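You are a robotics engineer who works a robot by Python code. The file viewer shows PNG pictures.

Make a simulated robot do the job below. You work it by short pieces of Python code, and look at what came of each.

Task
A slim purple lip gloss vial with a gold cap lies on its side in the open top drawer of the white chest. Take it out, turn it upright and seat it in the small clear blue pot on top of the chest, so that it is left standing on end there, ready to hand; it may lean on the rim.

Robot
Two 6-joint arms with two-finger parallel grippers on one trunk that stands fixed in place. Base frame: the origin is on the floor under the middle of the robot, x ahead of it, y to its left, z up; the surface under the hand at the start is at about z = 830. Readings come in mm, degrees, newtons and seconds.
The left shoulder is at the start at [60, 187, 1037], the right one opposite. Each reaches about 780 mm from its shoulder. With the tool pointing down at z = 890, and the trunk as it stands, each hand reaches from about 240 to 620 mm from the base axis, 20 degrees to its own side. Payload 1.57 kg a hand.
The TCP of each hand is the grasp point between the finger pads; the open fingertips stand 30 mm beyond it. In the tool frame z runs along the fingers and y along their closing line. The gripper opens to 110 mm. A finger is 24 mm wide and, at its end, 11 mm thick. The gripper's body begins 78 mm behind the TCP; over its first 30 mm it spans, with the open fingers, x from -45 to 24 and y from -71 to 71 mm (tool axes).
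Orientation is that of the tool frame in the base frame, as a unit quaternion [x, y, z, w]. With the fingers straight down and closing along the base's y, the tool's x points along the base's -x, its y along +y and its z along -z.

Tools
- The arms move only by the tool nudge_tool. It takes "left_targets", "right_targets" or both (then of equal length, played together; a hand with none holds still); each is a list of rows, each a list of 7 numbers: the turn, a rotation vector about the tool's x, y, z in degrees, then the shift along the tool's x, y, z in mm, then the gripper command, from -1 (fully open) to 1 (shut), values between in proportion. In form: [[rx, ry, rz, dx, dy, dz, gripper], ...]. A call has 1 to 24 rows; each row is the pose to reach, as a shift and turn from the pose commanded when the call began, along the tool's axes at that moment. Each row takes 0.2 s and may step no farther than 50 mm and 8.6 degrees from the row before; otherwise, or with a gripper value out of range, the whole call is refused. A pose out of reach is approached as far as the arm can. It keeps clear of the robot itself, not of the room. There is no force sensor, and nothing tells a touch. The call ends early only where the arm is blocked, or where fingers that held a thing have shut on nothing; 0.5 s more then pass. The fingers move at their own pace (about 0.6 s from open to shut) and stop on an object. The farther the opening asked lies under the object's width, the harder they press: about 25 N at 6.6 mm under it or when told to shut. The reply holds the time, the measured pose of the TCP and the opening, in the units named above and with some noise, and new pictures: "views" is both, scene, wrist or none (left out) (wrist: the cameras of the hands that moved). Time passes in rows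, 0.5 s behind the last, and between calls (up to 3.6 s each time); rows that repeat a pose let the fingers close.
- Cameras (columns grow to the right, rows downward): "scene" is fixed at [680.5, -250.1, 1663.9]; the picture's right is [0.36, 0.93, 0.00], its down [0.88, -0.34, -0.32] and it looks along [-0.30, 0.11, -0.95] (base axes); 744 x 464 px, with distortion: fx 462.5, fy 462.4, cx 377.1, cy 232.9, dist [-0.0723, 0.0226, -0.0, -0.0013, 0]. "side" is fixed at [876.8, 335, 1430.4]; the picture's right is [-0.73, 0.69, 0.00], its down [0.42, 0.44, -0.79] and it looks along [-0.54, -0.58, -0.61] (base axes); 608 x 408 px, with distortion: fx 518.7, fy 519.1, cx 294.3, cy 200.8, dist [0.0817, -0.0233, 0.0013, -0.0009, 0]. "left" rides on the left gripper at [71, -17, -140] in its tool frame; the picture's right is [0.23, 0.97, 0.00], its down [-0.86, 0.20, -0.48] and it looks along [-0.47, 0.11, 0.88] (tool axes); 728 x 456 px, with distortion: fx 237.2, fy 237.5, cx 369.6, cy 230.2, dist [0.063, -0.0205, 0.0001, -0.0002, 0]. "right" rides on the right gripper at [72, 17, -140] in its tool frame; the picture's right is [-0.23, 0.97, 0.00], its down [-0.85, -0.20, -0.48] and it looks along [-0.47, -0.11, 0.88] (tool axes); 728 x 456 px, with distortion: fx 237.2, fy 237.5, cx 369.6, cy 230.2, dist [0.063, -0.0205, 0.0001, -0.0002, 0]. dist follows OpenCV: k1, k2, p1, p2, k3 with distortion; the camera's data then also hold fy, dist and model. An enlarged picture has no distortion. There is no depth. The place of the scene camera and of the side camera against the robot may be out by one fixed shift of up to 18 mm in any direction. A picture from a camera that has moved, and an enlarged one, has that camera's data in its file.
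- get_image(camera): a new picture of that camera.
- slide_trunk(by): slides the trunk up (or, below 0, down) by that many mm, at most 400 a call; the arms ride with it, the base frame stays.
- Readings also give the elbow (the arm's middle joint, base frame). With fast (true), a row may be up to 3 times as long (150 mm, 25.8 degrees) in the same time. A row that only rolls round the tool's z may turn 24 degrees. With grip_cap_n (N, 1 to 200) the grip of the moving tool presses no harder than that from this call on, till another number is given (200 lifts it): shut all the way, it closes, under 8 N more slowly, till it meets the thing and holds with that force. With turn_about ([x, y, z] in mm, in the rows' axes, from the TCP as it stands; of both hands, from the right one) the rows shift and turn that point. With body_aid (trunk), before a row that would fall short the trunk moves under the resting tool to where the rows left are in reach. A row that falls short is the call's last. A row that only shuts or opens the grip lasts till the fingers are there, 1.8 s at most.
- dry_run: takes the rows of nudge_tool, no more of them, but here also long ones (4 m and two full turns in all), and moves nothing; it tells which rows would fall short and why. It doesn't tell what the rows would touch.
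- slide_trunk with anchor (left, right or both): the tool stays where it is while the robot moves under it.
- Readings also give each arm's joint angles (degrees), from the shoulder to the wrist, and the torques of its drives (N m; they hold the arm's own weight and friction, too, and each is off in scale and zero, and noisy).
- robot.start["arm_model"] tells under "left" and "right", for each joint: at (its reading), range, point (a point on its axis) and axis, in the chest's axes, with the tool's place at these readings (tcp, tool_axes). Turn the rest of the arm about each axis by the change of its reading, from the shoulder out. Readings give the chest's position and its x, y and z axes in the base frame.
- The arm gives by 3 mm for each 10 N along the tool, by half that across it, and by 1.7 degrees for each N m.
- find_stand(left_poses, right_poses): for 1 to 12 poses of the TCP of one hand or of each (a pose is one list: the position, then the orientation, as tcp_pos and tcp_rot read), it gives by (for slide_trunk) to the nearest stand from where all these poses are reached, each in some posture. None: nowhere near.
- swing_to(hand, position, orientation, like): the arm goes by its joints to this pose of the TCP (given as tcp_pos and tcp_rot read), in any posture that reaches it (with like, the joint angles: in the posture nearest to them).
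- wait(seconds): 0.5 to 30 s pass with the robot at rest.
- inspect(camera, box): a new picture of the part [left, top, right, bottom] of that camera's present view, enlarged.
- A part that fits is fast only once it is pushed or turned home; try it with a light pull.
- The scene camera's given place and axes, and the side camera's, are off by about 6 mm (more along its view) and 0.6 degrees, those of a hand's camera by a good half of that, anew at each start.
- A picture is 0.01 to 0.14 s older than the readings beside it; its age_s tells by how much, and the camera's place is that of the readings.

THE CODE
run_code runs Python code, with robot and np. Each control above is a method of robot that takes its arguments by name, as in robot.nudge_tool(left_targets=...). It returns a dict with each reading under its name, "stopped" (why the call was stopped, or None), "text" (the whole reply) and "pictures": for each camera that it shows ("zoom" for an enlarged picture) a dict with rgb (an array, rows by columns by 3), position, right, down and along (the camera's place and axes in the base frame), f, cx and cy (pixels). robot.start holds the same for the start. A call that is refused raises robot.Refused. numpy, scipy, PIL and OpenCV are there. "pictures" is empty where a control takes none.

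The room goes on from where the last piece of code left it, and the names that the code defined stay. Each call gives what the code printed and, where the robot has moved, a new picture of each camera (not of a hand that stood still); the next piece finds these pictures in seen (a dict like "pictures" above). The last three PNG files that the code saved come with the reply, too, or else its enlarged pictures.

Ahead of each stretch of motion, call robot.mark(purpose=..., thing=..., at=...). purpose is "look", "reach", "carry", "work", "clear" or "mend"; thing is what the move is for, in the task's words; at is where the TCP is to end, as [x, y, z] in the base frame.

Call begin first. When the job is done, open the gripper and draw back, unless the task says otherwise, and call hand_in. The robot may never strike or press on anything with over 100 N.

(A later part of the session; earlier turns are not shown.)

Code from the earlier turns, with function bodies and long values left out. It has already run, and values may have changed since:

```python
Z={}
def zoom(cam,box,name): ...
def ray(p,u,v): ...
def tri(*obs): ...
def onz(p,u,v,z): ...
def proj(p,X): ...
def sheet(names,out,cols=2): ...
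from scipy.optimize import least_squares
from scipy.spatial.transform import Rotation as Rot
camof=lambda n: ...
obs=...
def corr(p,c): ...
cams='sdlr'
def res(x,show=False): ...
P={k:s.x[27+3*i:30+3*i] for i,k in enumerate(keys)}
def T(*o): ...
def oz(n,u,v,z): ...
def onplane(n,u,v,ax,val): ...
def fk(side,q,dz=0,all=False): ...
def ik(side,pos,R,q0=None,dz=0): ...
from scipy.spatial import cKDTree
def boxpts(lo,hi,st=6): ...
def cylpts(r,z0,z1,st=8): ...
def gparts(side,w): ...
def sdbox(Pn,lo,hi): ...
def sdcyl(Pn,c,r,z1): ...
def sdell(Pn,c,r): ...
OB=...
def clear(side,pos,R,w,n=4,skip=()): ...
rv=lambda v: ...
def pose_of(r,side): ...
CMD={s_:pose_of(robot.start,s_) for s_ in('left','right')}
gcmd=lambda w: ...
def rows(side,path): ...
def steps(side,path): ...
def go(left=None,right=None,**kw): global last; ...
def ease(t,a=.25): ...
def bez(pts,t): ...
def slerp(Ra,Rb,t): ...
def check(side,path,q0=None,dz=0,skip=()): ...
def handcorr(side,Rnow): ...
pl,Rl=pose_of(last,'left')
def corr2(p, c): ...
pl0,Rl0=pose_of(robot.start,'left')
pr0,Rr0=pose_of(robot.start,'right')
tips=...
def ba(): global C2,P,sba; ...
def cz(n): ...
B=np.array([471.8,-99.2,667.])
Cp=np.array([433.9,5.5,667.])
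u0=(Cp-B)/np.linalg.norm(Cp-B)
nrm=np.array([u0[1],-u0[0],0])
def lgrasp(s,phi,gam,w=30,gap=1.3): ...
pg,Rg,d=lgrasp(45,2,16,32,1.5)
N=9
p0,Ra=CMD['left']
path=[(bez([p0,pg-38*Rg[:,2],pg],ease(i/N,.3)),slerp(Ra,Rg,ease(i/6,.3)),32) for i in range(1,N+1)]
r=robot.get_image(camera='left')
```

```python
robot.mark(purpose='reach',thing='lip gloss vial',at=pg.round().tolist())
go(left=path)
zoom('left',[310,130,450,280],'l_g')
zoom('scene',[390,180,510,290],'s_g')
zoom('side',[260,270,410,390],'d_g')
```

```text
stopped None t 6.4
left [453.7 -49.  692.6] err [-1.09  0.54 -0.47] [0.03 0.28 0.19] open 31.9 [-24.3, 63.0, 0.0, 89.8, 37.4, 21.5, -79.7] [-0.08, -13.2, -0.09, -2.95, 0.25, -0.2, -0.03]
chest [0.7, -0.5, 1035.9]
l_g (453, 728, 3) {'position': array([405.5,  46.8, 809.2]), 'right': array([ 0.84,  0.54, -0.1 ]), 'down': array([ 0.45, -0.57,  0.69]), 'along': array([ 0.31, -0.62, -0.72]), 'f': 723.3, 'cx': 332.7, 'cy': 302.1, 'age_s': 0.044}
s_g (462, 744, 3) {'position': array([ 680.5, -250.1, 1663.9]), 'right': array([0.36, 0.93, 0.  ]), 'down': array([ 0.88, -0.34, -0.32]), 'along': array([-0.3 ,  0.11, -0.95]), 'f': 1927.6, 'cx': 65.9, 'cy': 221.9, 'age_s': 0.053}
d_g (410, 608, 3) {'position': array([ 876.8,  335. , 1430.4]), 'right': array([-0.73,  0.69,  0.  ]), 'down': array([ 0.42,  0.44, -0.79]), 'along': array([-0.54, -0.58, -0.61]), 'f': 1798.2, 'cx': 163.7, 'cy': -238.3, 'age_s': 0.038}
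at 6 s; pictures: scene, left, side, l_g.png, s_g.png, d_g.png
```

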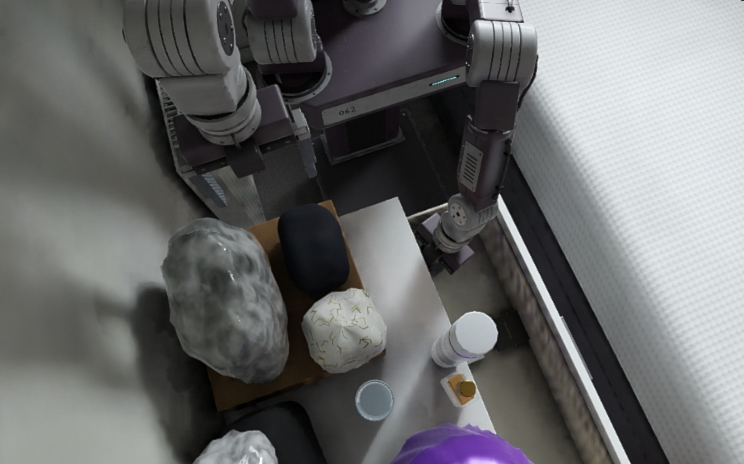

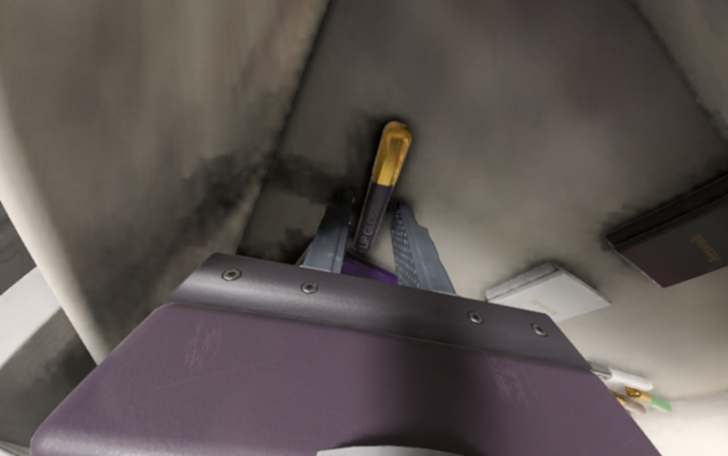

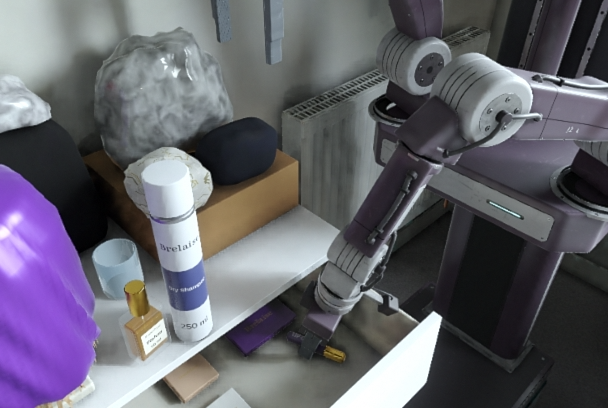

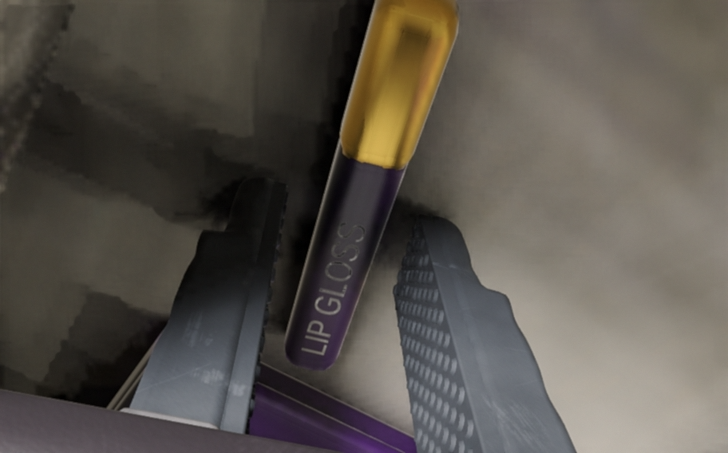

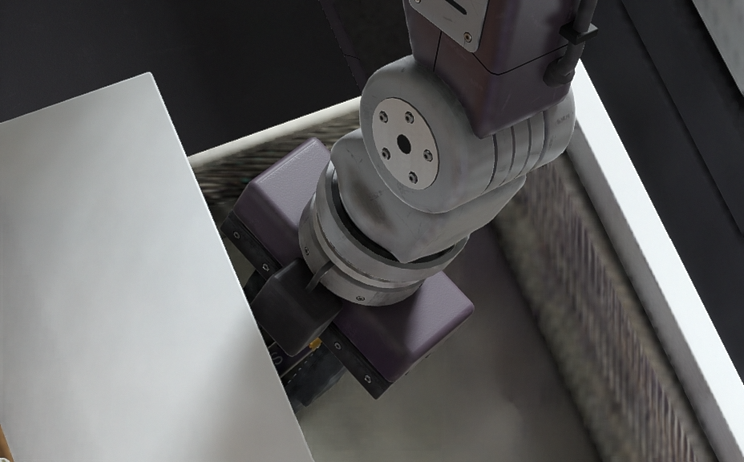

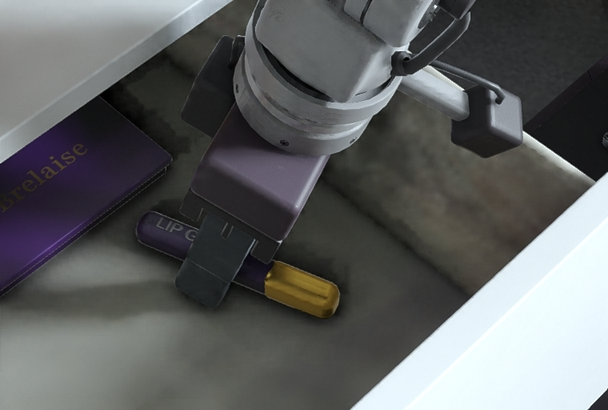

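```python
pl,Rl=pose_of(last,'left')
for nm,o in dict(bound=[('l_g',374,160),('d_g',269,279)],bot=[('l_g',310,360),('d_g',139,224)]).items():
    X,e=T(*o);print(nm,X,e,Rl.T@(X-pl))
print(T(('l_g',374,160),('l_v2',303,231),('s_v2',291,253),('d_g',269,279)))
print(proj(cz('d_g'),pl+Rl@[0,27,30]),proj(cz('d_g'),pl+Rl@[0,16,30]))
zoom('left',[350,105,440,200],'l_g2')
```

```text
bound [446.8 -29.9 668.7] [[0.0, 0.6, -0.3], [-0.0, -0.6, 0.3]] [26.06  1.02 17.41]
bot [471.6 -98.8 668.3] [[-0.1, -0.3, 0.2], [0.1, 0.3, -0.2]] [-44.26   0.66  37.84]
(array([446.7, -29.3, 669.6]), [[0.2, 0.7, -0.3], [0.0, -0.1, 0.0], [0.4, -0.3, -0.2], [-0.6, -0.3, 0.5]])
[194.64 302.64] [204.25 285.52]
l_g2 (453, 728, 3) {'position': array([405.5,  46.8, 809.2]), 'right': array([ 0.84,  0.54, -0.1 ]), 'down': array([ 0.45, -0.57,  0.69]), 'along': array([ 0.31, -0.62, -0.72]), 'f': 1155.3, 'cx': 241.1, 'cy': 599.5, 'age_s': 0.044}
at 6 s; pictures: l_g2.png
```

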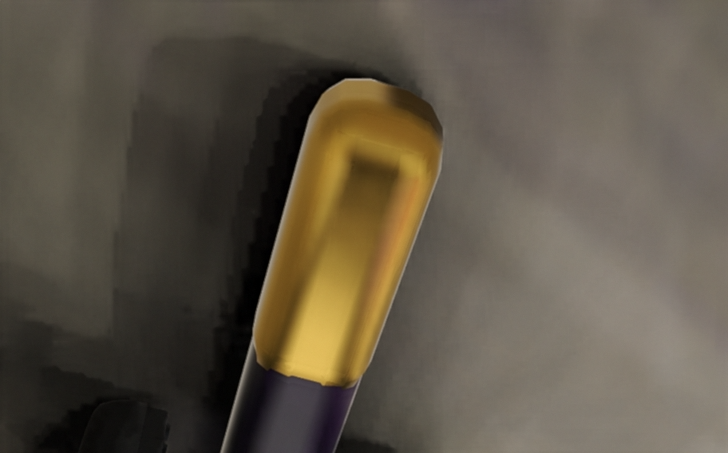

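```python
p0,Ra=CMD['left']
lift=p0+np.array([-5,52,100.])
N=8
lpath=[(p0,Ra,0)]+[(bez([p0,p0+[0,12,55],lift],ease(i/N,.3)),Ra,0) for i in range(1,N+1)]
check('left',lpath,q0=last['left_joint angles'])
uL=np.array([np.cos(np.radians(16)),0,-np.sin(np.radians(16))]);bL=np.array([-44.5,0,39.])
def vialpts(b,u): return b+np.linspace(8.5,103,14)[:,None]*u
def vclear(b,u,skip=()): return sorted((round(float(f(vialpts(b,u)).min()-8.5),1),o) for o,f in OB.items() if o not in skip)[:2]
for p,R,w in lpath: print(vclear(p+R@bL,R@uL))
qlift=ik('left',lift,Ra,last['left_joint angles'])[0]
TH=20;uR=np.array([-np.sin(np.radians(TH)),0,-np.cos(np.radians(TH))])
def hand(G,az,el,rl,rr):
    u=np.array([np.cos(np.radians(el))*np.cos(np.radians(az)),np.cos(np.radians(el))*np.sin(np.radians(az)),np.sin(np.radians(el))])
    yL=np.array([np.sin(np.radians(az)),-np.cos(np.radians(az)),0]);yL=rv(u*rl)@yL;ey=np.array([0,1.,0])
    RL=np.c_[u,yL,np.cross(u,yL)]@np.c_[uL,ey,np.cross(uL,ey)].T
    yR=np.cross(u,[1,0,0]);yR/=np.linalg.norm(yR);yR=rv(u*rr)@yR
    RR=np.c_[u,yR,np.cross(u,yR)]@np.c_[uR,ey,np.cross(uR,ey)].T
    G=np.array(G,float)
    return G-98*u-RL@bL,RL,G-16*RR[:,2],RR,u
def mutual(pL,RL,wl,pR,RR,wr):
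    out=[]
    for a,A in gparts('left',wl).items():
        t=cKDTree(A@RL.T+pL)
        for b,Bp in gparts('right',wr).items(): out.append((round(float(t.query(Bp@RR.T+pR)[0].min())),a,b))
    return sorted(out)[:2]
for az,el in[(-90,45),(-90,60),(-90,75),(-120,50),(-120,65),(-150,55),(-150,70),(180,60)]:
  for rl in(0,-30):
    pL,RL,pR,RR,u=hand([450,-90,1100],az,el,rl,0)
    ql,e1=min([ik('left',pL,RL,[-10,40,0,90,a,50,b],120) for a,b in[(50,60),(0,90),(70,0)]],key=lambda t:round(t[1],1));qr,e2=ik('right',pR,RR,None,120)
    print(az,el,rl,'L',ql.round()[[0,1,3,4,5,6]],round(e1),round(np.degrees(Rot.from_matrix(Ra.T@RL).magnitude())),'R',qr.round()[[0,1,3,4,5,6]],round(e2),mutual(pL,RL,17,pR,RR,40),clear('right',pR,RR,40,1),clear('left',pL,RL,17,1))
```

```text
[455. -50. 693.] [-24.  64.  89.  37.  22. -79.] 0.0 0 [(1.8, 'fing', 'floor'), (9.9, 'body', 'wall')]
[455. -49. 697.] [-24.  63.  89.  36.  22. -79.] 0.0 0 [(5.8, 'fing', 'floor'), (10.3, 'body', 'wall')]
[455. -45. 709.] [-24.  61.  91.  35.  23. -78.] 0.0 0 [(10.9, 'body', 'chest'), (10.9, 'body', 'wall')]
[454. -39. 727.] [-23.  57.  93.  34.  24. -77.] 0.0 0 [(14.0, 'body', 'chest'), (17.4, 'body', 'wall')]
[454. -31. 746.] [-22.  54.  95.  33.  25. -77.] 0.0 0 [(22.9, 'body', 'chest'), (33.4, 'body', 'wall')]
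[452. -20. 763.] [-21.  51.  98.  31.  26. -77.] 0.0 0 [(39.4, 'body', 'chest'), (46.8, 'fing', 'wall')]
[451.  -9. 779.] [-19.  47. 100.  30.  28. -77.] 0.0 0 [(46.6, 'fing', 'wall'), (55.8, 'fing', 'chest')]
[450.  -0. 790.] [-18.  45. 101.  30.  29. -77.] 0.0 0 [(46.5, 'fing', 'wall'), (61.3, 'fing', 'chest')]
[450.   2. 793.] [-18.  45. 101.  30.  29. -77.] 0.0 0 [(46.8, 'fing', 'wall'), (62.3, 'body', 'front')]
steps (np.float64(20.30520605594241), np.float64(0.0))
[(0.9, 'floor'), (51.6, 'wall')]
[(4.9, 'floor'), (51.6, 'wall')]
[(17.0, 'floor'), (51.5, 'wall')]
[(35.2, 'floor'), (51.1, 'wall')]
[(50.4, 'wall'), (53.4, 'floor')]
[(49.3, 'wall'), (61.6, 'front')]
[(48.0, 'wall'), (50.1, 'front')]
[(41.8, 'front'), (47.0, 'wall')]
[(38.8, 'front'), (46.6, 'wall')]
-90 45 0 L [-16.  29.  89.  33.  58.  89.] 0 161 R [ 14.  15. 119.  64.  54. -49.] 0 [(13, 'fing', 'fing'), (60, 'body', 'fing')] [(116.1, 'fing', 'pouch')] [(146.2, 'body', 'can')]
-90 45 -30 L [-14.  71.  14.  34. 115.  98.] 6 150 R [ 14.  15. 119.  64.  54. -49.] 0 [(15, 'fing', 'fing'), (59, 'body', 'fing')] [(116.1, 'fing', 'pouch')] [(89.8, 'body', 'can')]
-90 60 0 L [-9. 32. 97. 55. 57. 66.] 0 162 R [  5.  10. 117.  46.  43. -31.] 0 [(13, 'fing', 'fing'), (60, 'body', 'fing')] [(119.2, 'fing', 'pouch')] [(143.2, 'fing', 'pouch')]
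-90 60 -30 L [-10.  66.  34.  43. 104.  82.] 0 148 R [  5.  10. 117.  46.  43. -31.] 0 [(15, 'fing', 'fing'), (59, 'body', 'fing')] [(119.2, 'fing', 'pouch')] [(89.6, 'body', 'can')]
-90 75 0 L [ -5.  38. 101.  72.  64.  46.] 0 163 R [ -6.   8. 113.  19.  39.  -4.] 0 [(13, 'fing', 'fing'), (60, 'body', 'fing')] [(117.0, 'fing', 'pouch')] [(132.5, 'fing', 'pouch')]
-90 75 -30 L [ -7.  67.  43.  53. 101.  68.] 0 145 R [ -6.   8. 113.  19.  39.  -4.] 0 [(15, 'fing', 'fing'), (59, 'body', 'fing')] [(117.0, 'fing', 'pouch')] [(89.2, 'body', 'can')]
-120 50 0 L [-14.  51.  52.  32.  88.  69.] 0 134 R [  5.   3. 139.  97.  31. -78.] 0 [(14, 'fing', 'fing'), (59, 'body', 'fing')] [(117.9, 'fing', 'pouch')] [(98.8, 'body', 'can')]
-120 50 -30 L [-18.  70.  17.  28. 115.  71.] 61 124 R [  5.   3. 139.  97.  31. -78.] 0 [(19, 'fing', 'fing'), (63, 'body', 'fing')] [(117.9, 'fing', 'pouch')] [(40.5, 'body', 'can')]
-120 65 0 L [-9. 58. 51. 45. 92. 63.] 0 137 R [ -3.   1. 129.  50.  22. -33.] 0 [(14, 'fing', 'fing'), (59, 'body', 'fing')] [(117.4, 'fing', 'pouch')] [(92.4, 'body', 'can')]
-120 65 -30 L [-14.  74.  18.  40. 115.  66.] 62 123 R [ -3.   1. 129.  50.  22. -33.] 0 [(19, 'fing', 'fing'), (64, 'body', 'fing')] [(117.4, 'fing', 'pouch')] [(29.9, 'body', 'can')]
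-150 55 0 L [-17.  71.  14.  32. 111.  57.] 41 110 R [-12.  -2. 147.  -9. -17.  31.] 0 [(19, 'fing', 'fing'), (63, 'body', 'fing')] [(117.0, 'fing', 'pouch')] [(47.8, 'body', 'can')]
-150 55 -30 L [-25.  69.  18.  15. 115.  44.] 105 100 R [-12.  -2. 147.  -9. -17.  31.] 0 [(22, 'fing', 'fing'), (75, 'body', 'fing')] [(117.0, 'fing', 'pouch')] [(22.0, 'body', 'can')]
-150 70 0 L [-13.  77.  14.  44. 114.  58.] 54 116 R [-14.  -1. 132.  -4.  11.  21.] 0 [(19, 'fing', 'fing'), (64, 'body', 'fing')] [(116.3, 'fing', 'pouch')] [(30.0, 'body', 'can')]
-150 70 -30 L [-22.  70.  23.  26. 115.  41.] 120 102 R [-14.  -1. 132.  -4.  11.  21.] 0 [(23, 'fing', 'fing'), (77, 'body', 'fing')] [(116.3, 'fing', 'pouch')] [(0.2, 'body', 'can')]
180 60 0 L [-23.  71.  14.  24. 115.  33.] 94 89 R [ -27.   -0.  142. -111.   22.  131.] 0 [(23, 'fing', 'fing'), (78, 'body', 'fing')] [(117.3, 'fing', 'pouch')] [(24.6, 'body', 'can')]
180 60 -30 L [-36.  69.  19.  -5. 115.  13.] 127 81 R [ -27.   -0.  142. -111.   22.  131.] 0 [(20, 'fing', 'fing'), (65, 'body', 'fing')] [(117.3, 'fing', 'pouch')] [(37.8, 'body', 'can')]
at 6 s; pictures: none, as the robot has not moved
```

```python
robot.mark(purpose='carry',thing='lip gloss vial',at=lift.round().tolist())
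go(left=lpath,grip_cap_n=20)
zoom('left',[310,105,450,275],'l_h')
zoom('scene',[400,180,520,290],'s_h')
zoom('side',[270,250,420,370],'d_h')
```

```text
stopped None t 9.2
left [449.1   2.2 794.9] err [-0.69 -0.26  1.83] [-0.    0.03  0.22] open 15.0 [-17.5, 44.1, 0.0, 101.8, 29.6, 29.0, -77.5] [-0.61, -11.45, -0.38, -3.7, 0.21, 0.03, 0.04]
chest [0.6, -0.4, 1035.9]
l_h (453, 728, 3) {'position': array([401.9,  98.4, 909.8]), 'right': array([ 0.84,  0.54, -0.1 ]), 'down': array([ 0.45, -0.57,  0.69]), 'along': array([ 0.31, -0.62, -0.72]), 'f': 640.9, 'cx': 336.2, 'cy': 332.6, 'age_s': 0.049}
s_h (462, 744, 3) {'position': array([ 680.5, -250.1, 1663.9]), 'right': array([0.36, 0.93, 0.  ]), 'down': array([ 0.88, -0.34, -0.32]), 'along': array([-0.3 ,  0.11, -0.95]), 'f': 1924.6, 'cx': 24.1, 'cy': 221.9, 'age_s': 0.058}
d_h (410, 608, 3) {'position': array([ 876.8,  335. , 1430.4]), 'right': array([-0.73,  0.69,  0.  ]), 'down': array([ 0.42,  0.44, -0.79]), 'along': array([-0.54, -0.58, -0.61]), 'f': 1792.1, 'cx': 129.7, 'cy': -169.0, 'age_s': 0.043}
at 9 s; pictures: scene, left, side, l_h.png, s_h.png, d_h.png
```

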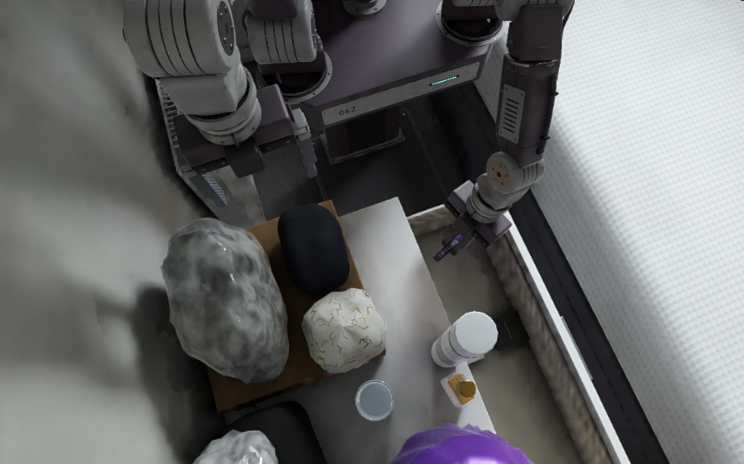

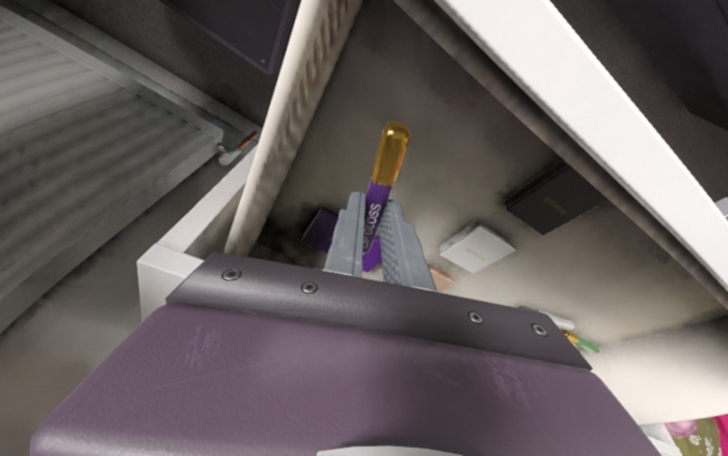

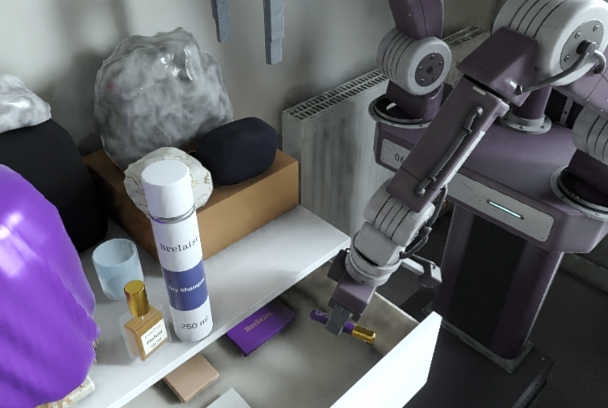

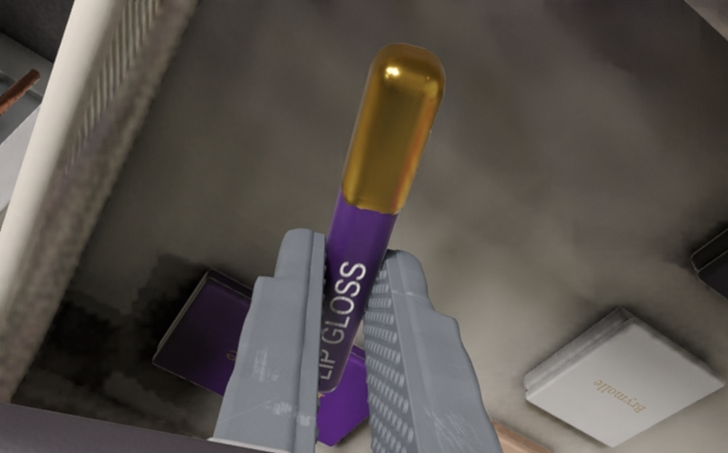

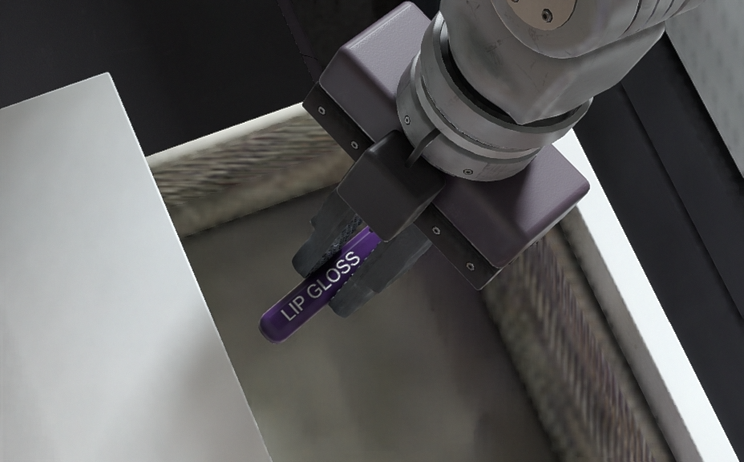

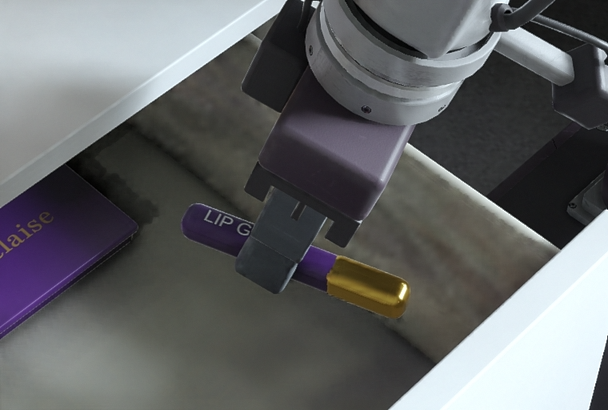

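```python
pl,Rl=pose_of(last,'left')
for nm,o in dict(cap=[('l_h',408,72),('d_h',395,297)],bot=[('s_h',276,326),('d_h',198,221)]).items():
    X,e=T(*o);print(nm,X,e,Rl.T@(X-pl))
print(bL+8.5*uL,bL+103*uL)
robot.mark(purpose='carry',thing='lip gloss vial',at=(lift+[0,0,120]).round().tolist())
last=robot.slide_trunk(by=120);print(last['text'])
for s_ in CMD: CMD[s_]=(CMD[s_][0]+[0,0,120],CMD[s_][1]);print(pose_of(last,s_)[0]-CMD[s_][0])
```

```text
cap [430.5  52.2 768.8] [[0.1, -1.0, 0.4], [-0.1, 1.0, -0.4]] [58.47  0.66 10.38]
bot [464.7 -40.2 769.4] [[-0.4, 0.2, 0.1], [0.4, -0.2, -0.1]] [-36.41   0.96  36.94]
[-36.33   0.    36.66] [54.51  0.   10.61]
time: 11.3
left_tcp_pos: [448.7, 2.5, 913.7]
left_tcp_rot: [0.565, 0.813, -0.094, 0.104]
left_opening: 15.0
left_joint angles: [-17.6, 44.2, 0.0, 102.0, 29.9, 28.7, -77.8]
left_joint torques: [0.57, -11.96, -0.36, -3.62, 0.16, -0.03, 0.04]
left_elbow: [275.3, 117.6, 1340.0]
right_tcp_pos: [374.4, -285.9, 1261.2]
right_tcp_rot: [0.0, 1.0, 0.0, -0.002]
right_opening: 110.3
right_joint angles: [17.3, 10.3, 0.0, 70.4, 0.0, 99.3, -17.3]
right_joint torques: [0.15, -5.22, 0.51, -4.9, 0.05, -0.06, 0.06]
right_elbow: [141.1, -211.5, 1433.9]
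trunk travel left (down, up): [-685.0, 305.0]
chest position: [1.5, -0.3, 1156.6]
chest axes: [[1.0, 0.0, -0.0015], [0.0, 1.0, 0.0007], [0.0015, -0.0007, 1.0]]
[-1.09  0.04  0.63]
[ 1.6 -0.3  0.3]
at 11 s; pictures: scene, right, left, side
```

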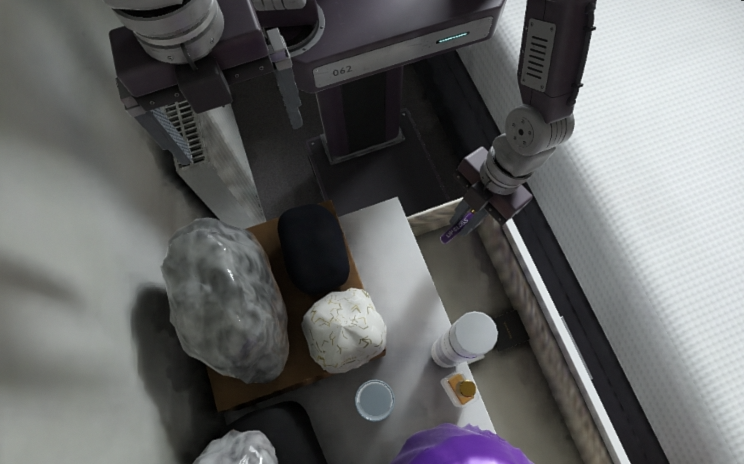

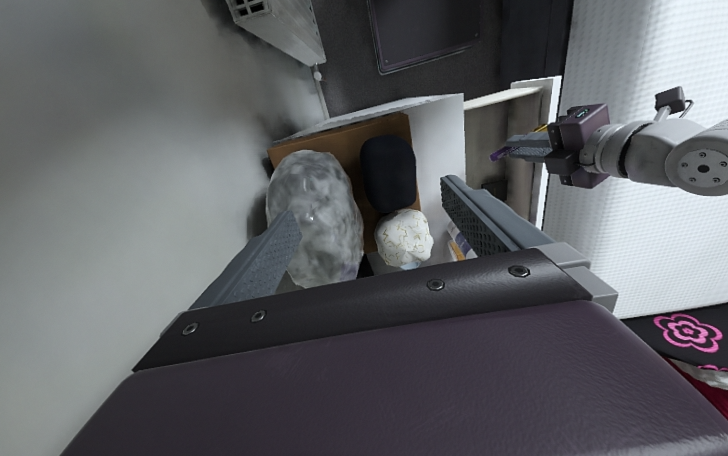

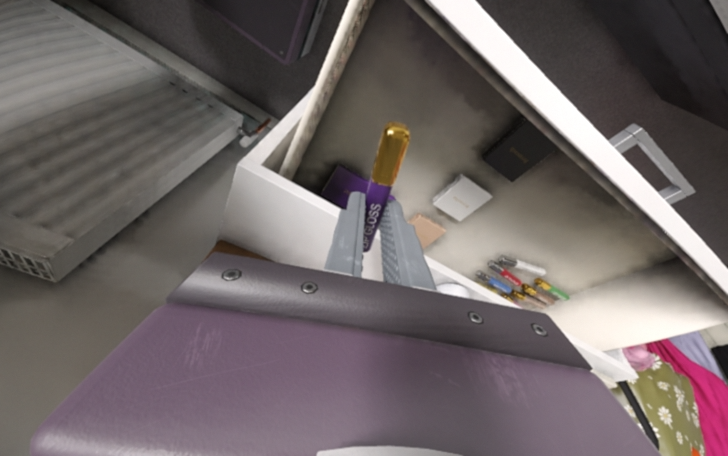

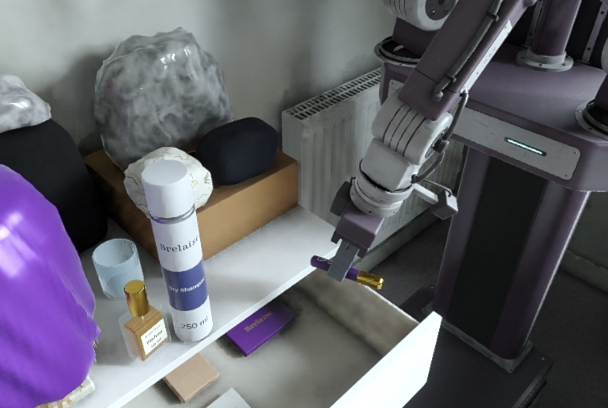

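```python
bL=np.array([-43.0,0,38.7]);uL=np.array([np.cos(np.radians(15.7)),0,-np.sin(np.radians(15.7))])
GH=np.array([470,-110,1115.])
pL,RL,pR,RR,uH=hand(GH,-92,62,0,0)
preR=pR+50*uH
N=24;p0,Ra=CMD['left'];q0,Rb=CMD['right']
Lp=[(bez([p0,[445,10,1050],pL],ease(i/N,.2)),slerp(Ra,RL,ease(i/N,.17)),0) for i in range(1,N+1)]
Rp=[(bez([q0,preR+60*uH,preR],ease(i/N,.35)),slerp(Rb,RR,ease(i/N,.3)),110+(38-110)*ease(i/16)) for i in range(1,N+1)]
check('left',Lp,last['left_joint angles'],120);check('right',Rp,last['right_joint angles'],120)
print([mutual(a[0],a[1],17,b[0],b[1],b[2])[0] for a,b in zip(Lp,Rp)][::2])
print(robot.dry_run(left_targets=rows('left',Lp),right_targets=rows('right',Rp))['text'])
```

```text
[450.   3. 915.] [-18.  45. 101.  29.  30. -76.] 0.0 0 [(82.2, 'fing', 'chest'), (112.1, 'fing', 'wall')]
[450.   3. 919.] [-17.  44. 100.  28.  31. -72.] 0.0 0 [(85.6, 'fing', 'chest'), (116.2, 'fing', 'wall')]
[449.   3. 926.] [-17.  44.  99.  27.  35. -66.] 0.0 0 [(91.4, 'fing', 'chest'), (121.4, 'fing', 'front')]
[449.   3. 936.] [-16.  44.  96.  26.  39. -59.] 0.0 0 [(99.6, 'fing', 'chest'), (126.9, 'fing', 'front')]
[449.   3. 948.] [-16.  43.  94.  25.  44. -51.] 0.0 0 [(110.3, 'fing', 'chest'), (135.1, 'fing', 'front')]
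[449.   2. 961.] [-15.  43.  91.  25.  48. -43.] 0.0 0 [(121.6, 'fing', 'chest'), (144.9, 'fing', 'front')]
[449.   1. 973.] [-14.  43.  89.  26.  53. -35.] 0.0 0 [(132.5, 'fing', 'chest'), (153.0, 'body', 'can')]
[450.  -0. 984.] [-14.  43.  86.  27.  57. -28.] 0.0 0 [(142.4, 'fing', 'chest'), (149.1, 'body', 'can')]
[450.  -2. 995.] [-13.  43.  84.  28.  60. -20.] 0.0 0 [(146.3, 'body', 'can'), (151.4, 'fing', 'chest')]
[ 451.   -5. 1006.] [-12.  43.  82.  29.  64. -13.] 0.0 0 [(144.5, 'body', 'can'), (159.5, 'fing', 'chest')]
[ 452.   -7. 1016.] [-11.  43.  81.  31.  66.  -6.] 0.0 0 [(142.0, 'body', 'can'), (164.4, 'fing', 'can')]
[ 453.  -11. 1025.] [-11.  43.  79.  33.  68.   1.] 0.0 0 [(135.7, 'body', 'can'), (159.8, 'fing', 'can')]
[ 454.  -15. 1034.] [-10.  43.  79.  35.  70.   8.] 0.0 0 [(130.8, 'body', 'can'), (155.3, 'fing', 'can')]
[ 455.  -19. 1042.] [-10.  43.  78.  37.  71.  15.] 0.0 0 [(127.2, 'body', 'can'), (151.0, 'fing', 'can')]
[ 457.  -24. 1049.] [-9. 43. 78. 39. 71. 22.] 0.0 0 [(124.9, 'body', 'can'), (146.8, 'fing', 'can')]
[ 459.  -29. 1057.] [-9. 42. 79. 41. 71. 29.] 0.0 0 [(123.7, 'body', 'can'), (142.8, 'fing', 'can')]
[ 461.  -34. 1063.] [-9. 41. 80. 43. 71. 36.] 0.0 0 [(123.3, 'body', 'can'), (139.1, 'fing', 'can')]
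[ 463.  -40. 1069.] [-9. 41. 81. 45. 70. 42.] 0.0 0 [(123.6, 'body', 'can'), (135.5, 'fing', 'can')]
[ 465.  -47. 1075.] [-9. 40. 82. 48. 68. 49.] 0.0 0 [(124.4, 'body', 'can'), (132.1, 'fing', 'can')]
[ 467.  -53. 1079.] [-10.  39.  84.  50.  66.  56.] 0.0 0 [(125.1, 'body', 'can'), (129.2, 'fing', 'can')]
[ 469.  -59. 1083.] [-10.  38.  85.  52.  64.  62.] 0.0 0 [(124.9, 'body', 'can'), (126.2, 'fing', 'can')]
[ 470.  -62. 1085.] [-10.  37.  86.  53.  63.  66.] 0.0 0 [(123.2, 'fing', 'can'), (124.1, 'body', 'can')]
[ 471.  -65. 1086.] [-10.  37.  87.  54.  62.  68.] 0.0 0 [(121.5, 'fing', 'can'), (123.5, 'body', 'can')]
[ 472.  -66. 1086.] [-11.  37.  87.  54.  62.  69.] 0.0 0 [(120.9, 'fing', 'can'), (123.3, 'body', 'can')]
steps (np.float64(12.586240908257729), np.float64(8.045259466306454))
[ 373. -285. 1261.] [ 17.  11.  70.  -0.  99. -17.] 0.0 109 [(120.3, 'fing', 'grey'), (220.5, 'body', 'grey')]
[ 376. -282. 1260.] [ 17.  11.  70.   0.  99. -17.] 0.0 107 [(119.6, 'fing', 'grey'), (219.6, 'body', 'grey')]
[ 379. -278. 1258.] [ 17.  11.  71.   1.  98. -16.] 0.0 103 [(118.7, 'fing', 'grey'), (218.1, 'body', 'grey')]
[ 383. -272. 1256.] [ 16.  11.  71.   2.  98. -15.] 0.0 98 [(118.0, 'fing', 'grey'), (216.0, 'body', 'grey')]
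[ 389. -264. 1254.] [ 15.  11.  71.   3.  96. -15.] 0.0 92 [(117.8, 'fing', 'grey'), (213.4, 'body', 'grey')]
[ 396. -255. 1251.] [ 15.  11.  72.   5.  95. -14.] 0.0 86 [(118.3, 'fing', 'grey'), (210.4, 'body', 'grey')]
[ 403. -245. 1247.] [ 14.  11.  73.   6.  93. -12.] 0.0 80 [(120.0, 'fing', 'grey'), (207.0, 'body', 'grey')]
[ 411. -234. 1242.] [ 13.  12.  74.   8.  91. -11.] 0.0 74 [(123.2, 'fing', 'grey'), (203.4, 'body', 'grey')]
[ 420. -222. 1237.] [ 12.  12.  75.  10.  88. -10.] 0.0 68 [(127.8, 'fing', 'grey'), (199.6, 'fing', 'pouch')]
[ 427. -211. 1232.] [ 11.  12.  77.  12.  86. -10.] 0.0 62 [(133.5, 'fing', 'grey'), (193.5, 'fing', 'pouch')]
[ 434. -200. 1227.] [11. 12. 79. 14. 83. -9.] 0.0 56 [(139.9, 'fing', 'grey'), (187.5, 'fing', 'pouch')]
[ 440. -191. 1221.] [10. 11. 81. 15. 80. -9.] 0.0 50 [(146.8, 'fing', 'grey'), (181.6, 'fing', 'pouch')]
[ 446. -182. 1215.] [10. 11. 83. 17. 77. -9.] 0.0 45 [(153.5, 'fing', 'grey'), (175.6, 'fing', 'pouch')]
[ 450. -174. 1209.] [  9.  11.  85.  19.  74. -10.] 0.0 41 [(159.6, 'fing', 'grey'), (169.9, 'fing', 'pouch')]
[ 454. -166. 1203.] [  9.  11.  88.  22.  71. -11.] 0.0 39 [(163.8, 'fing', 'bundle'), (164.5, 'fing', 'pouch')]
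[ 458. -160. 1197.] [  9.  10.  91.  24.  68. -12.] 0.0 38 [(157.9, 'fing', 'bundle'), (159.2, 'fing', 'pouch')]
[ 460. -154. 1192.] [  9.  10.  93.  26.  65. -14.] 0.0 38 [(152.9, 'fing', 'bundle'), (154.5, 'fing', 'pouch')]
[ 462. -150. 1187.] [ 10.  10.  96.  29.  63. -16.] 0.0 38 [(148.9, 'fing', 'bundle'), (150.6, 'fing', 'pouch')]
[ 462. -147. 1182.] [ 10.   9.  98.  31.  61. -18.] 0.0 38 [(145.6, 'fing', 'bundle'), (147.1, 'fing', 'can')]
[ 463. -144. 1179.] [ 10.   9. 100.  33.  59. -19.] 0.0 38 [(143.1, 'fing', 'bundle'), (144.3, 'fing', 'can')]
[ 463. -143. 1176.] [ 10.   9. 101.  35.  58. -21.] 0.0 38 [(141.2, 'fing', 'bundle'), (142.3, 'fing', 'can')]
[ 463. -141. 1174.] [ 11.   9. 102.  36.  57. -22.] 0.0 38 [(139.9, 'fing', 'bundle'), (141.0, 'fing', 'can')]
[ 463. -141. 1173.] [ 11.   9. 103.  36.  57. -23.] 0.0 38 [(139.1, 'fing', 'bundle'), (140.3, 'fing', 'can')]
[ 463. -140. 1172.] [ 11.   9. 103.  37.  56. -23.] 0.0 38 [(138.9, 'fing', 'bundle'), (140.0, 'fing', 'can')]
steps (np.float64(15.255101649285926), np.float64(2.0864470563377813))
[(251, 'wrist', 'fing'), (245, 'wrist', 'fing'), (235, 'wrist', 'fing'), (212, 'body', 'fing'), (187, 'body', 'fing'), (161, 'body', 'fing'), (132, 'body', 'fing'), (108, 'body', 'fing'), (92, 'body', 'fing'), (86, 'body', 'fing'), (74, 'fing', 'fing'), (64, 'fing', 'fing')]
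every row is in reach
at 11 s; pictures: scene, side
```

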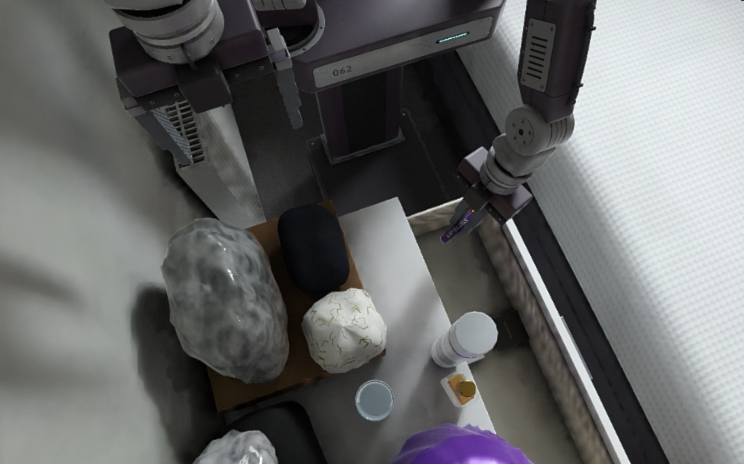

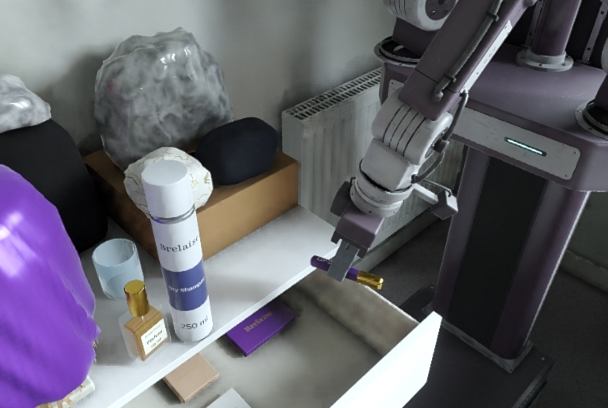

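```python
robot.mark(purpose='carry',thing='lip gloss vial',at=pL.round().tolist())
go(left=Lp,right=Rp)
zoom('left',[300,30,500,260],'l_o')
zoom('right',[290,160,440,300],'r_o')
c=proj(corr2(robot.start['pictures']['side'],C2['d']),GH).round().astype(int);print(c)
zoom('side',[int(c[0]-80),int(max(0,c[1]-65)),int(c[0]+80),int(c[1]+85)],'d_o')
```

```text
stopped None t 17.1
left [ 473.2  -64.4 1087. ] err [1.65 1.35 0.7 ] [-0.19  0.31 -0.16] open 15.0 [-10.3, 36.4, 0.0, 87.1, 54.2, 62.3, 69.1] [-0.07, -11.42, 0.05, -4.76, 0.88, 0.28, 0.0]
right [ 462.1 -140.5 1174. ] err [-1.36 -0.03  1.66] [-0.12  0.03  0.1 ] open 37.9 [10.4, 7.9, 0.0, 103.3, 36.4, 56.5, -22.6] [0.11, -5.27, 0.41, -5.39, 0.45, -0.22, 0.02]
chest [1.3, 0.0, 1156.6]
l_o (453, 728, 3) {'position': array([ 493. ,  -13.8, 1236.4]), 'right': array([-0.98, -0.12,  0.17]), 'down': array([-0.17,  0.94, -0.29]), 'along': array([-0.12, -0.31, -0.94]), 'f': 481.8, 'cx': 304.0, 'cy': 393.0, 'age_s': 0.049}
r_o (453, 728, 3) {'position': array([ 345. , -174.5, 1275.1]), 'right': array([0.21, 0.82, 0.53]), 'down': array([ 0.63, -0.53,  0.57]), 'along': array([ 0.75,  0.21, -0.63]), 'f': 772.9, 'cx': 378.6, 'cy': 227.3, 'age_s': 0.033}
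[276 107]
d_o (410, 608, 3) {'position': array([ 876.8,  335. , 1430.4]), 'right': array([-0.73,  0.69,  0.  ]), 'down': array([ 0.42,  0.44, -0.79]), 'along': array([-0.54, -0.58, -0.61]), 'f': 1426.9, 'cx': 353.9, 'cy': 433.7, 'age_s': 0.044}
at 17 s; pictures: scene, right, left, side, l_o.png, r_o.png, d_o.png
```

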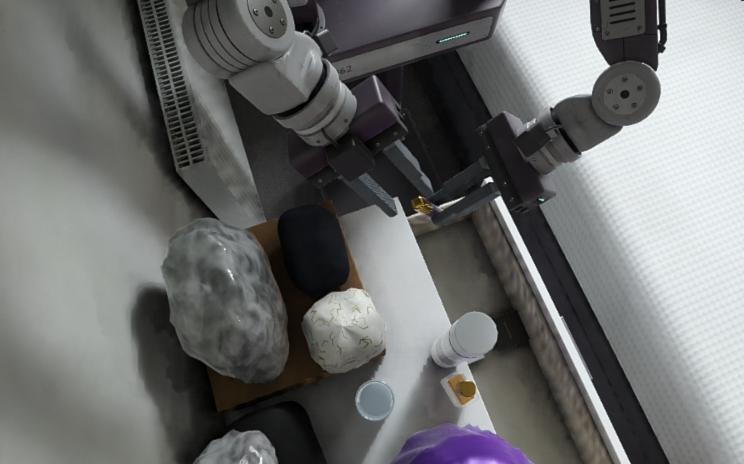

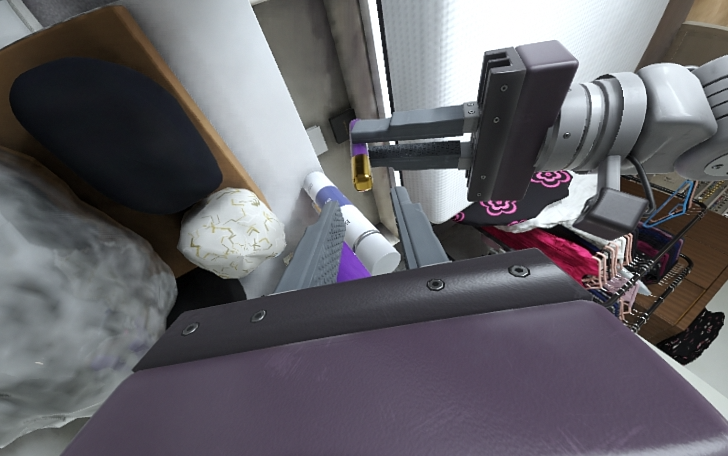

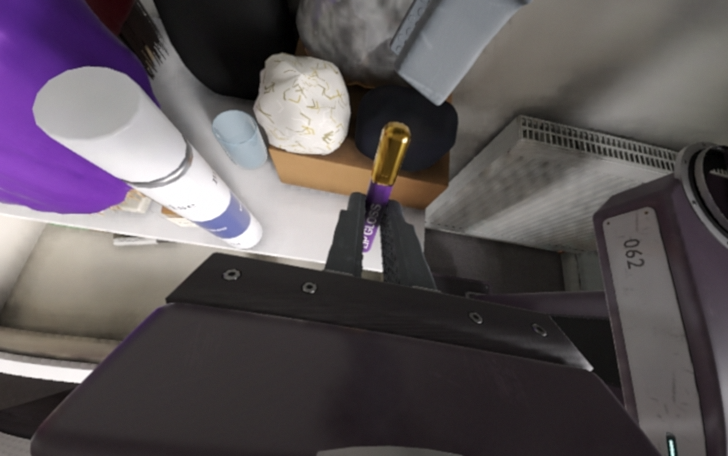

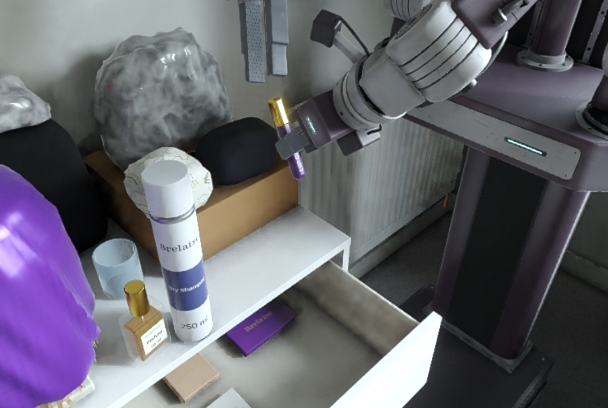

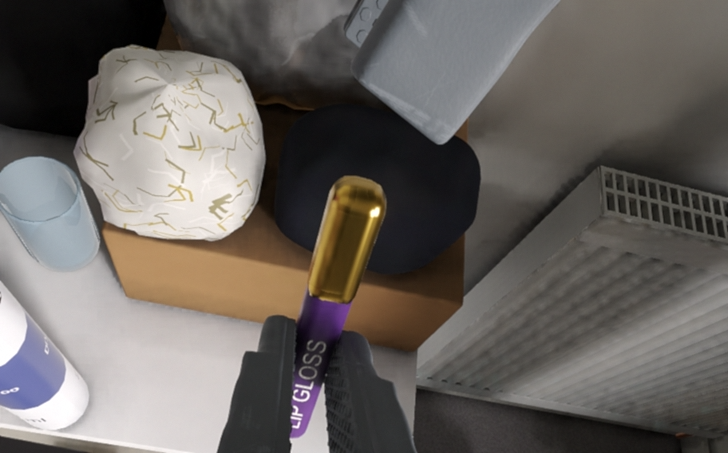

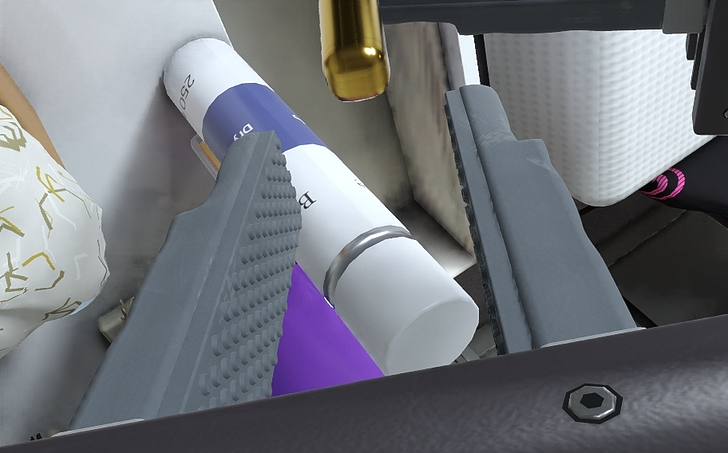

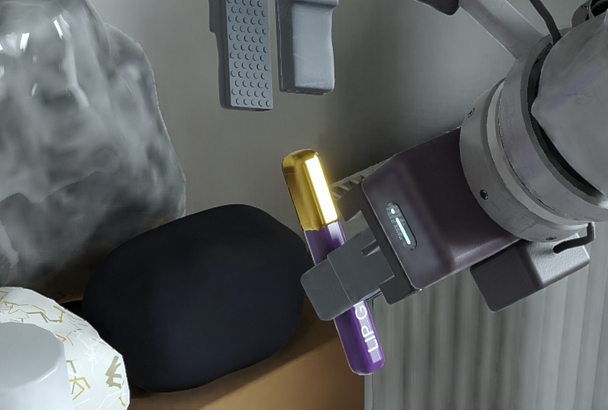

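```python
pr,Rr=pose_of(last,'right');pl,Rl=pose_of(last,'left')
X,e=T(('l_o',358,203),('r_o',357,68),('d_o',301,167));print(X,e,'in R',Rr.T@(X-pr),'in L',Rl.T@(X-pl))
print('expected in R',np.array([0,0,16])+(5-50)*uR,'in L',bL+103*uL)
zoom('right',[320,105,410,205],'r_o2')
zoom('left',[195,95,290,185],'l_pot')
zoom('left',[245,40,360,165],'l_bu2')
```

```text
[ 471.6 -111.8 1121.3] [[-0.3, 1.6, -1.3], [-0.0, -0.4, -0.2], [0.3, -1.2, 1.5]] in R [12.49  0.73 59.45] in L [57.53 -0.   10.79]
expected in R [15.39  0.   58.29] in L [56.16  0.   10.83]
r_o2 (453, 728, 3) {'position': array([ 345. , -174.5, 1275.1]), 'right': array([0.21, 0.82, 0.53]), 'down': array([ 0.63, -0.53,  0.57]), 'along': array([ 0.75,  0.21, -0.63]), 'f': 1096.4, 'cx': 384.9, 'cy': 569.4, 'age_s': 0.033}
l_pot (453, 728, 3) {'position': array([ 493. ,  -13.8, 1236.4]), 'right': array([-0.98, -0.12,  0.17]), 'down': array([-0.17,  0.94, -0.29]), 'along': array([-0.12, -0.31, -0.94]), 'f': 1220.9, 'cx': 1000.9, 'cy': 679.5, 'age_s': 0.049}
l_bu2 (453, 728, 3) {'position': array([ 493. ,  -13.8, 1236.4]), 'right': array([-0.98, -0.12,  0.17]), 'down': array([-0.17,  0.94, -0.29]), 'along': array([-0.12, -0.31, -0.94]), 'f': 892.7, 'cx': 611.5, 'cy': 693.7, 'age_s': 0.049}
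at 17 s; pictures: r_o2.png, l_pot.png, l_bu2.png
```

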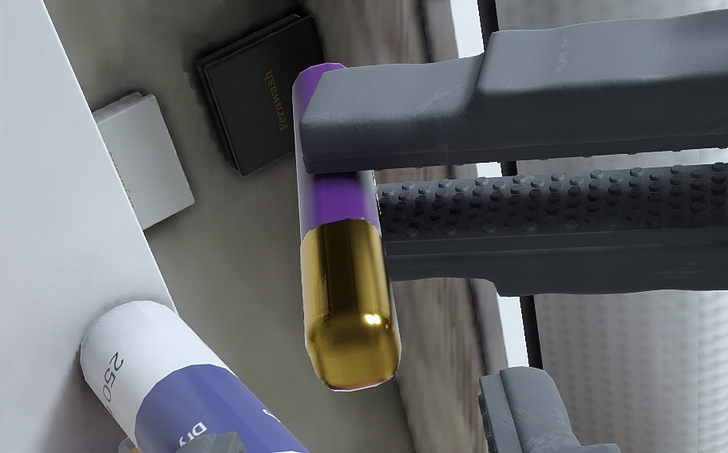

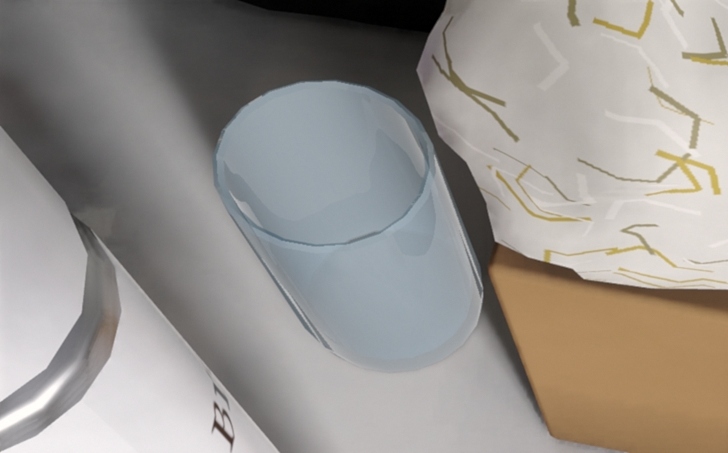

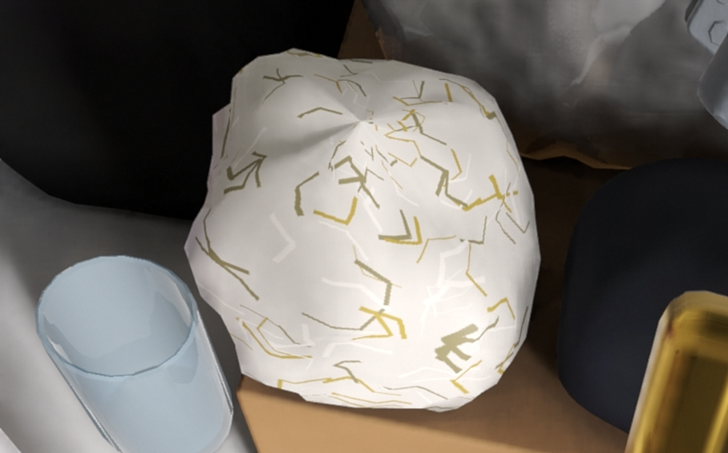

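```python
print('pot',T(('l_pot',325,163),('s_pot',342,231),('d_pot',275,126)))
print('apex',T(('l_bu2',361,124),('s_bu',358,212),('l_bu',185,322)))
q0,Rb=CMD['right'];tgt=q0-50*uH+Rb@[-1.5,0.3,0]
N=6
Rp=[(q0+(tgt-q0)*ease(i/N,.35),Rb,38) for i in range(1,N+1)]+[(tgt,Rb,0)]
robot.mark(purpose='reach',thing='lip gloss vial (gold cap)',at=tgt.round().tolist())
go(right=Rp,grip_cap_n=18)
zoom('right',[310,120,430,270],'r_t')
zoom('side',[220,50,350,190],'d_t')
zoom('scene',[360,150,490,250],'s_t')
```

```text
pot (array([ 673.6, -247.9,  900.8]), [[-1.2, 0.3, -0.9], [0.8, 0.6, 0.0], [0.4, -0.9, 0.9]])
apex (array([ 565.6, -254.6, 1017.1]), [[-0.9, -0.7, 0.5], [1.3, 0.8, -0.2], [-0.4, -0.1, -0.3]])
stopped None t 20.1
right [ 464.5 -115.5 1131.7] err [-1.18  1.5   2.89] [-0.33 -0.31 -0.03] open 15.1 [6.1, 10.3, 0.0, 110.3, 40.4, 46.4, -26.1] [-1.47, -5.88, 0.61, -5.05, 0.7, 0.02, -0.05]
chest [1.4, 0.1, 1156.6]
r_t (453, 728, 3) {'position': array([ 348.2, -151.5, 1232. ]), 'right': array([0.21, 0.82, 0.53]), 'down': array([ 0.62, -0.53,  0.58]), 'along': array([ 0.75,  0.21, -0.63]), 'f': 724.6, 'cx': 362.8, 'cy': 332.1, 'age_s': 0.018}
d_t (410, 608, 3) {'position': array([ 876.8,  335. , 1430.4]), 'right': array([-0.73,  0.69,  0.  ]), 'down': array([ 0.42,  0.44, -0.79]), 'along': array([-0.54, -0.58, -0.61]), 'f': 1527.3, 'cx': 331.1, 'cy': 441.2, 'age_s': 0.096}
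s_t (462, 744, 3) {'position': array([ 680.5, -250.1, 1663.9]), 'right': array([0.36, 0.93, 0.  ]), 'down': array([ 0.88, -0.34, -0.32]), 'along': array([-0.3 ,  0.11, -0.95]), 'f': 2120.0, 'cx': 150.4, 'cy': 382.8, 'age_s': 0.044}
at 20 s; pictures: scene, right, side, r_t.png, d_t.png, s_t.png
```

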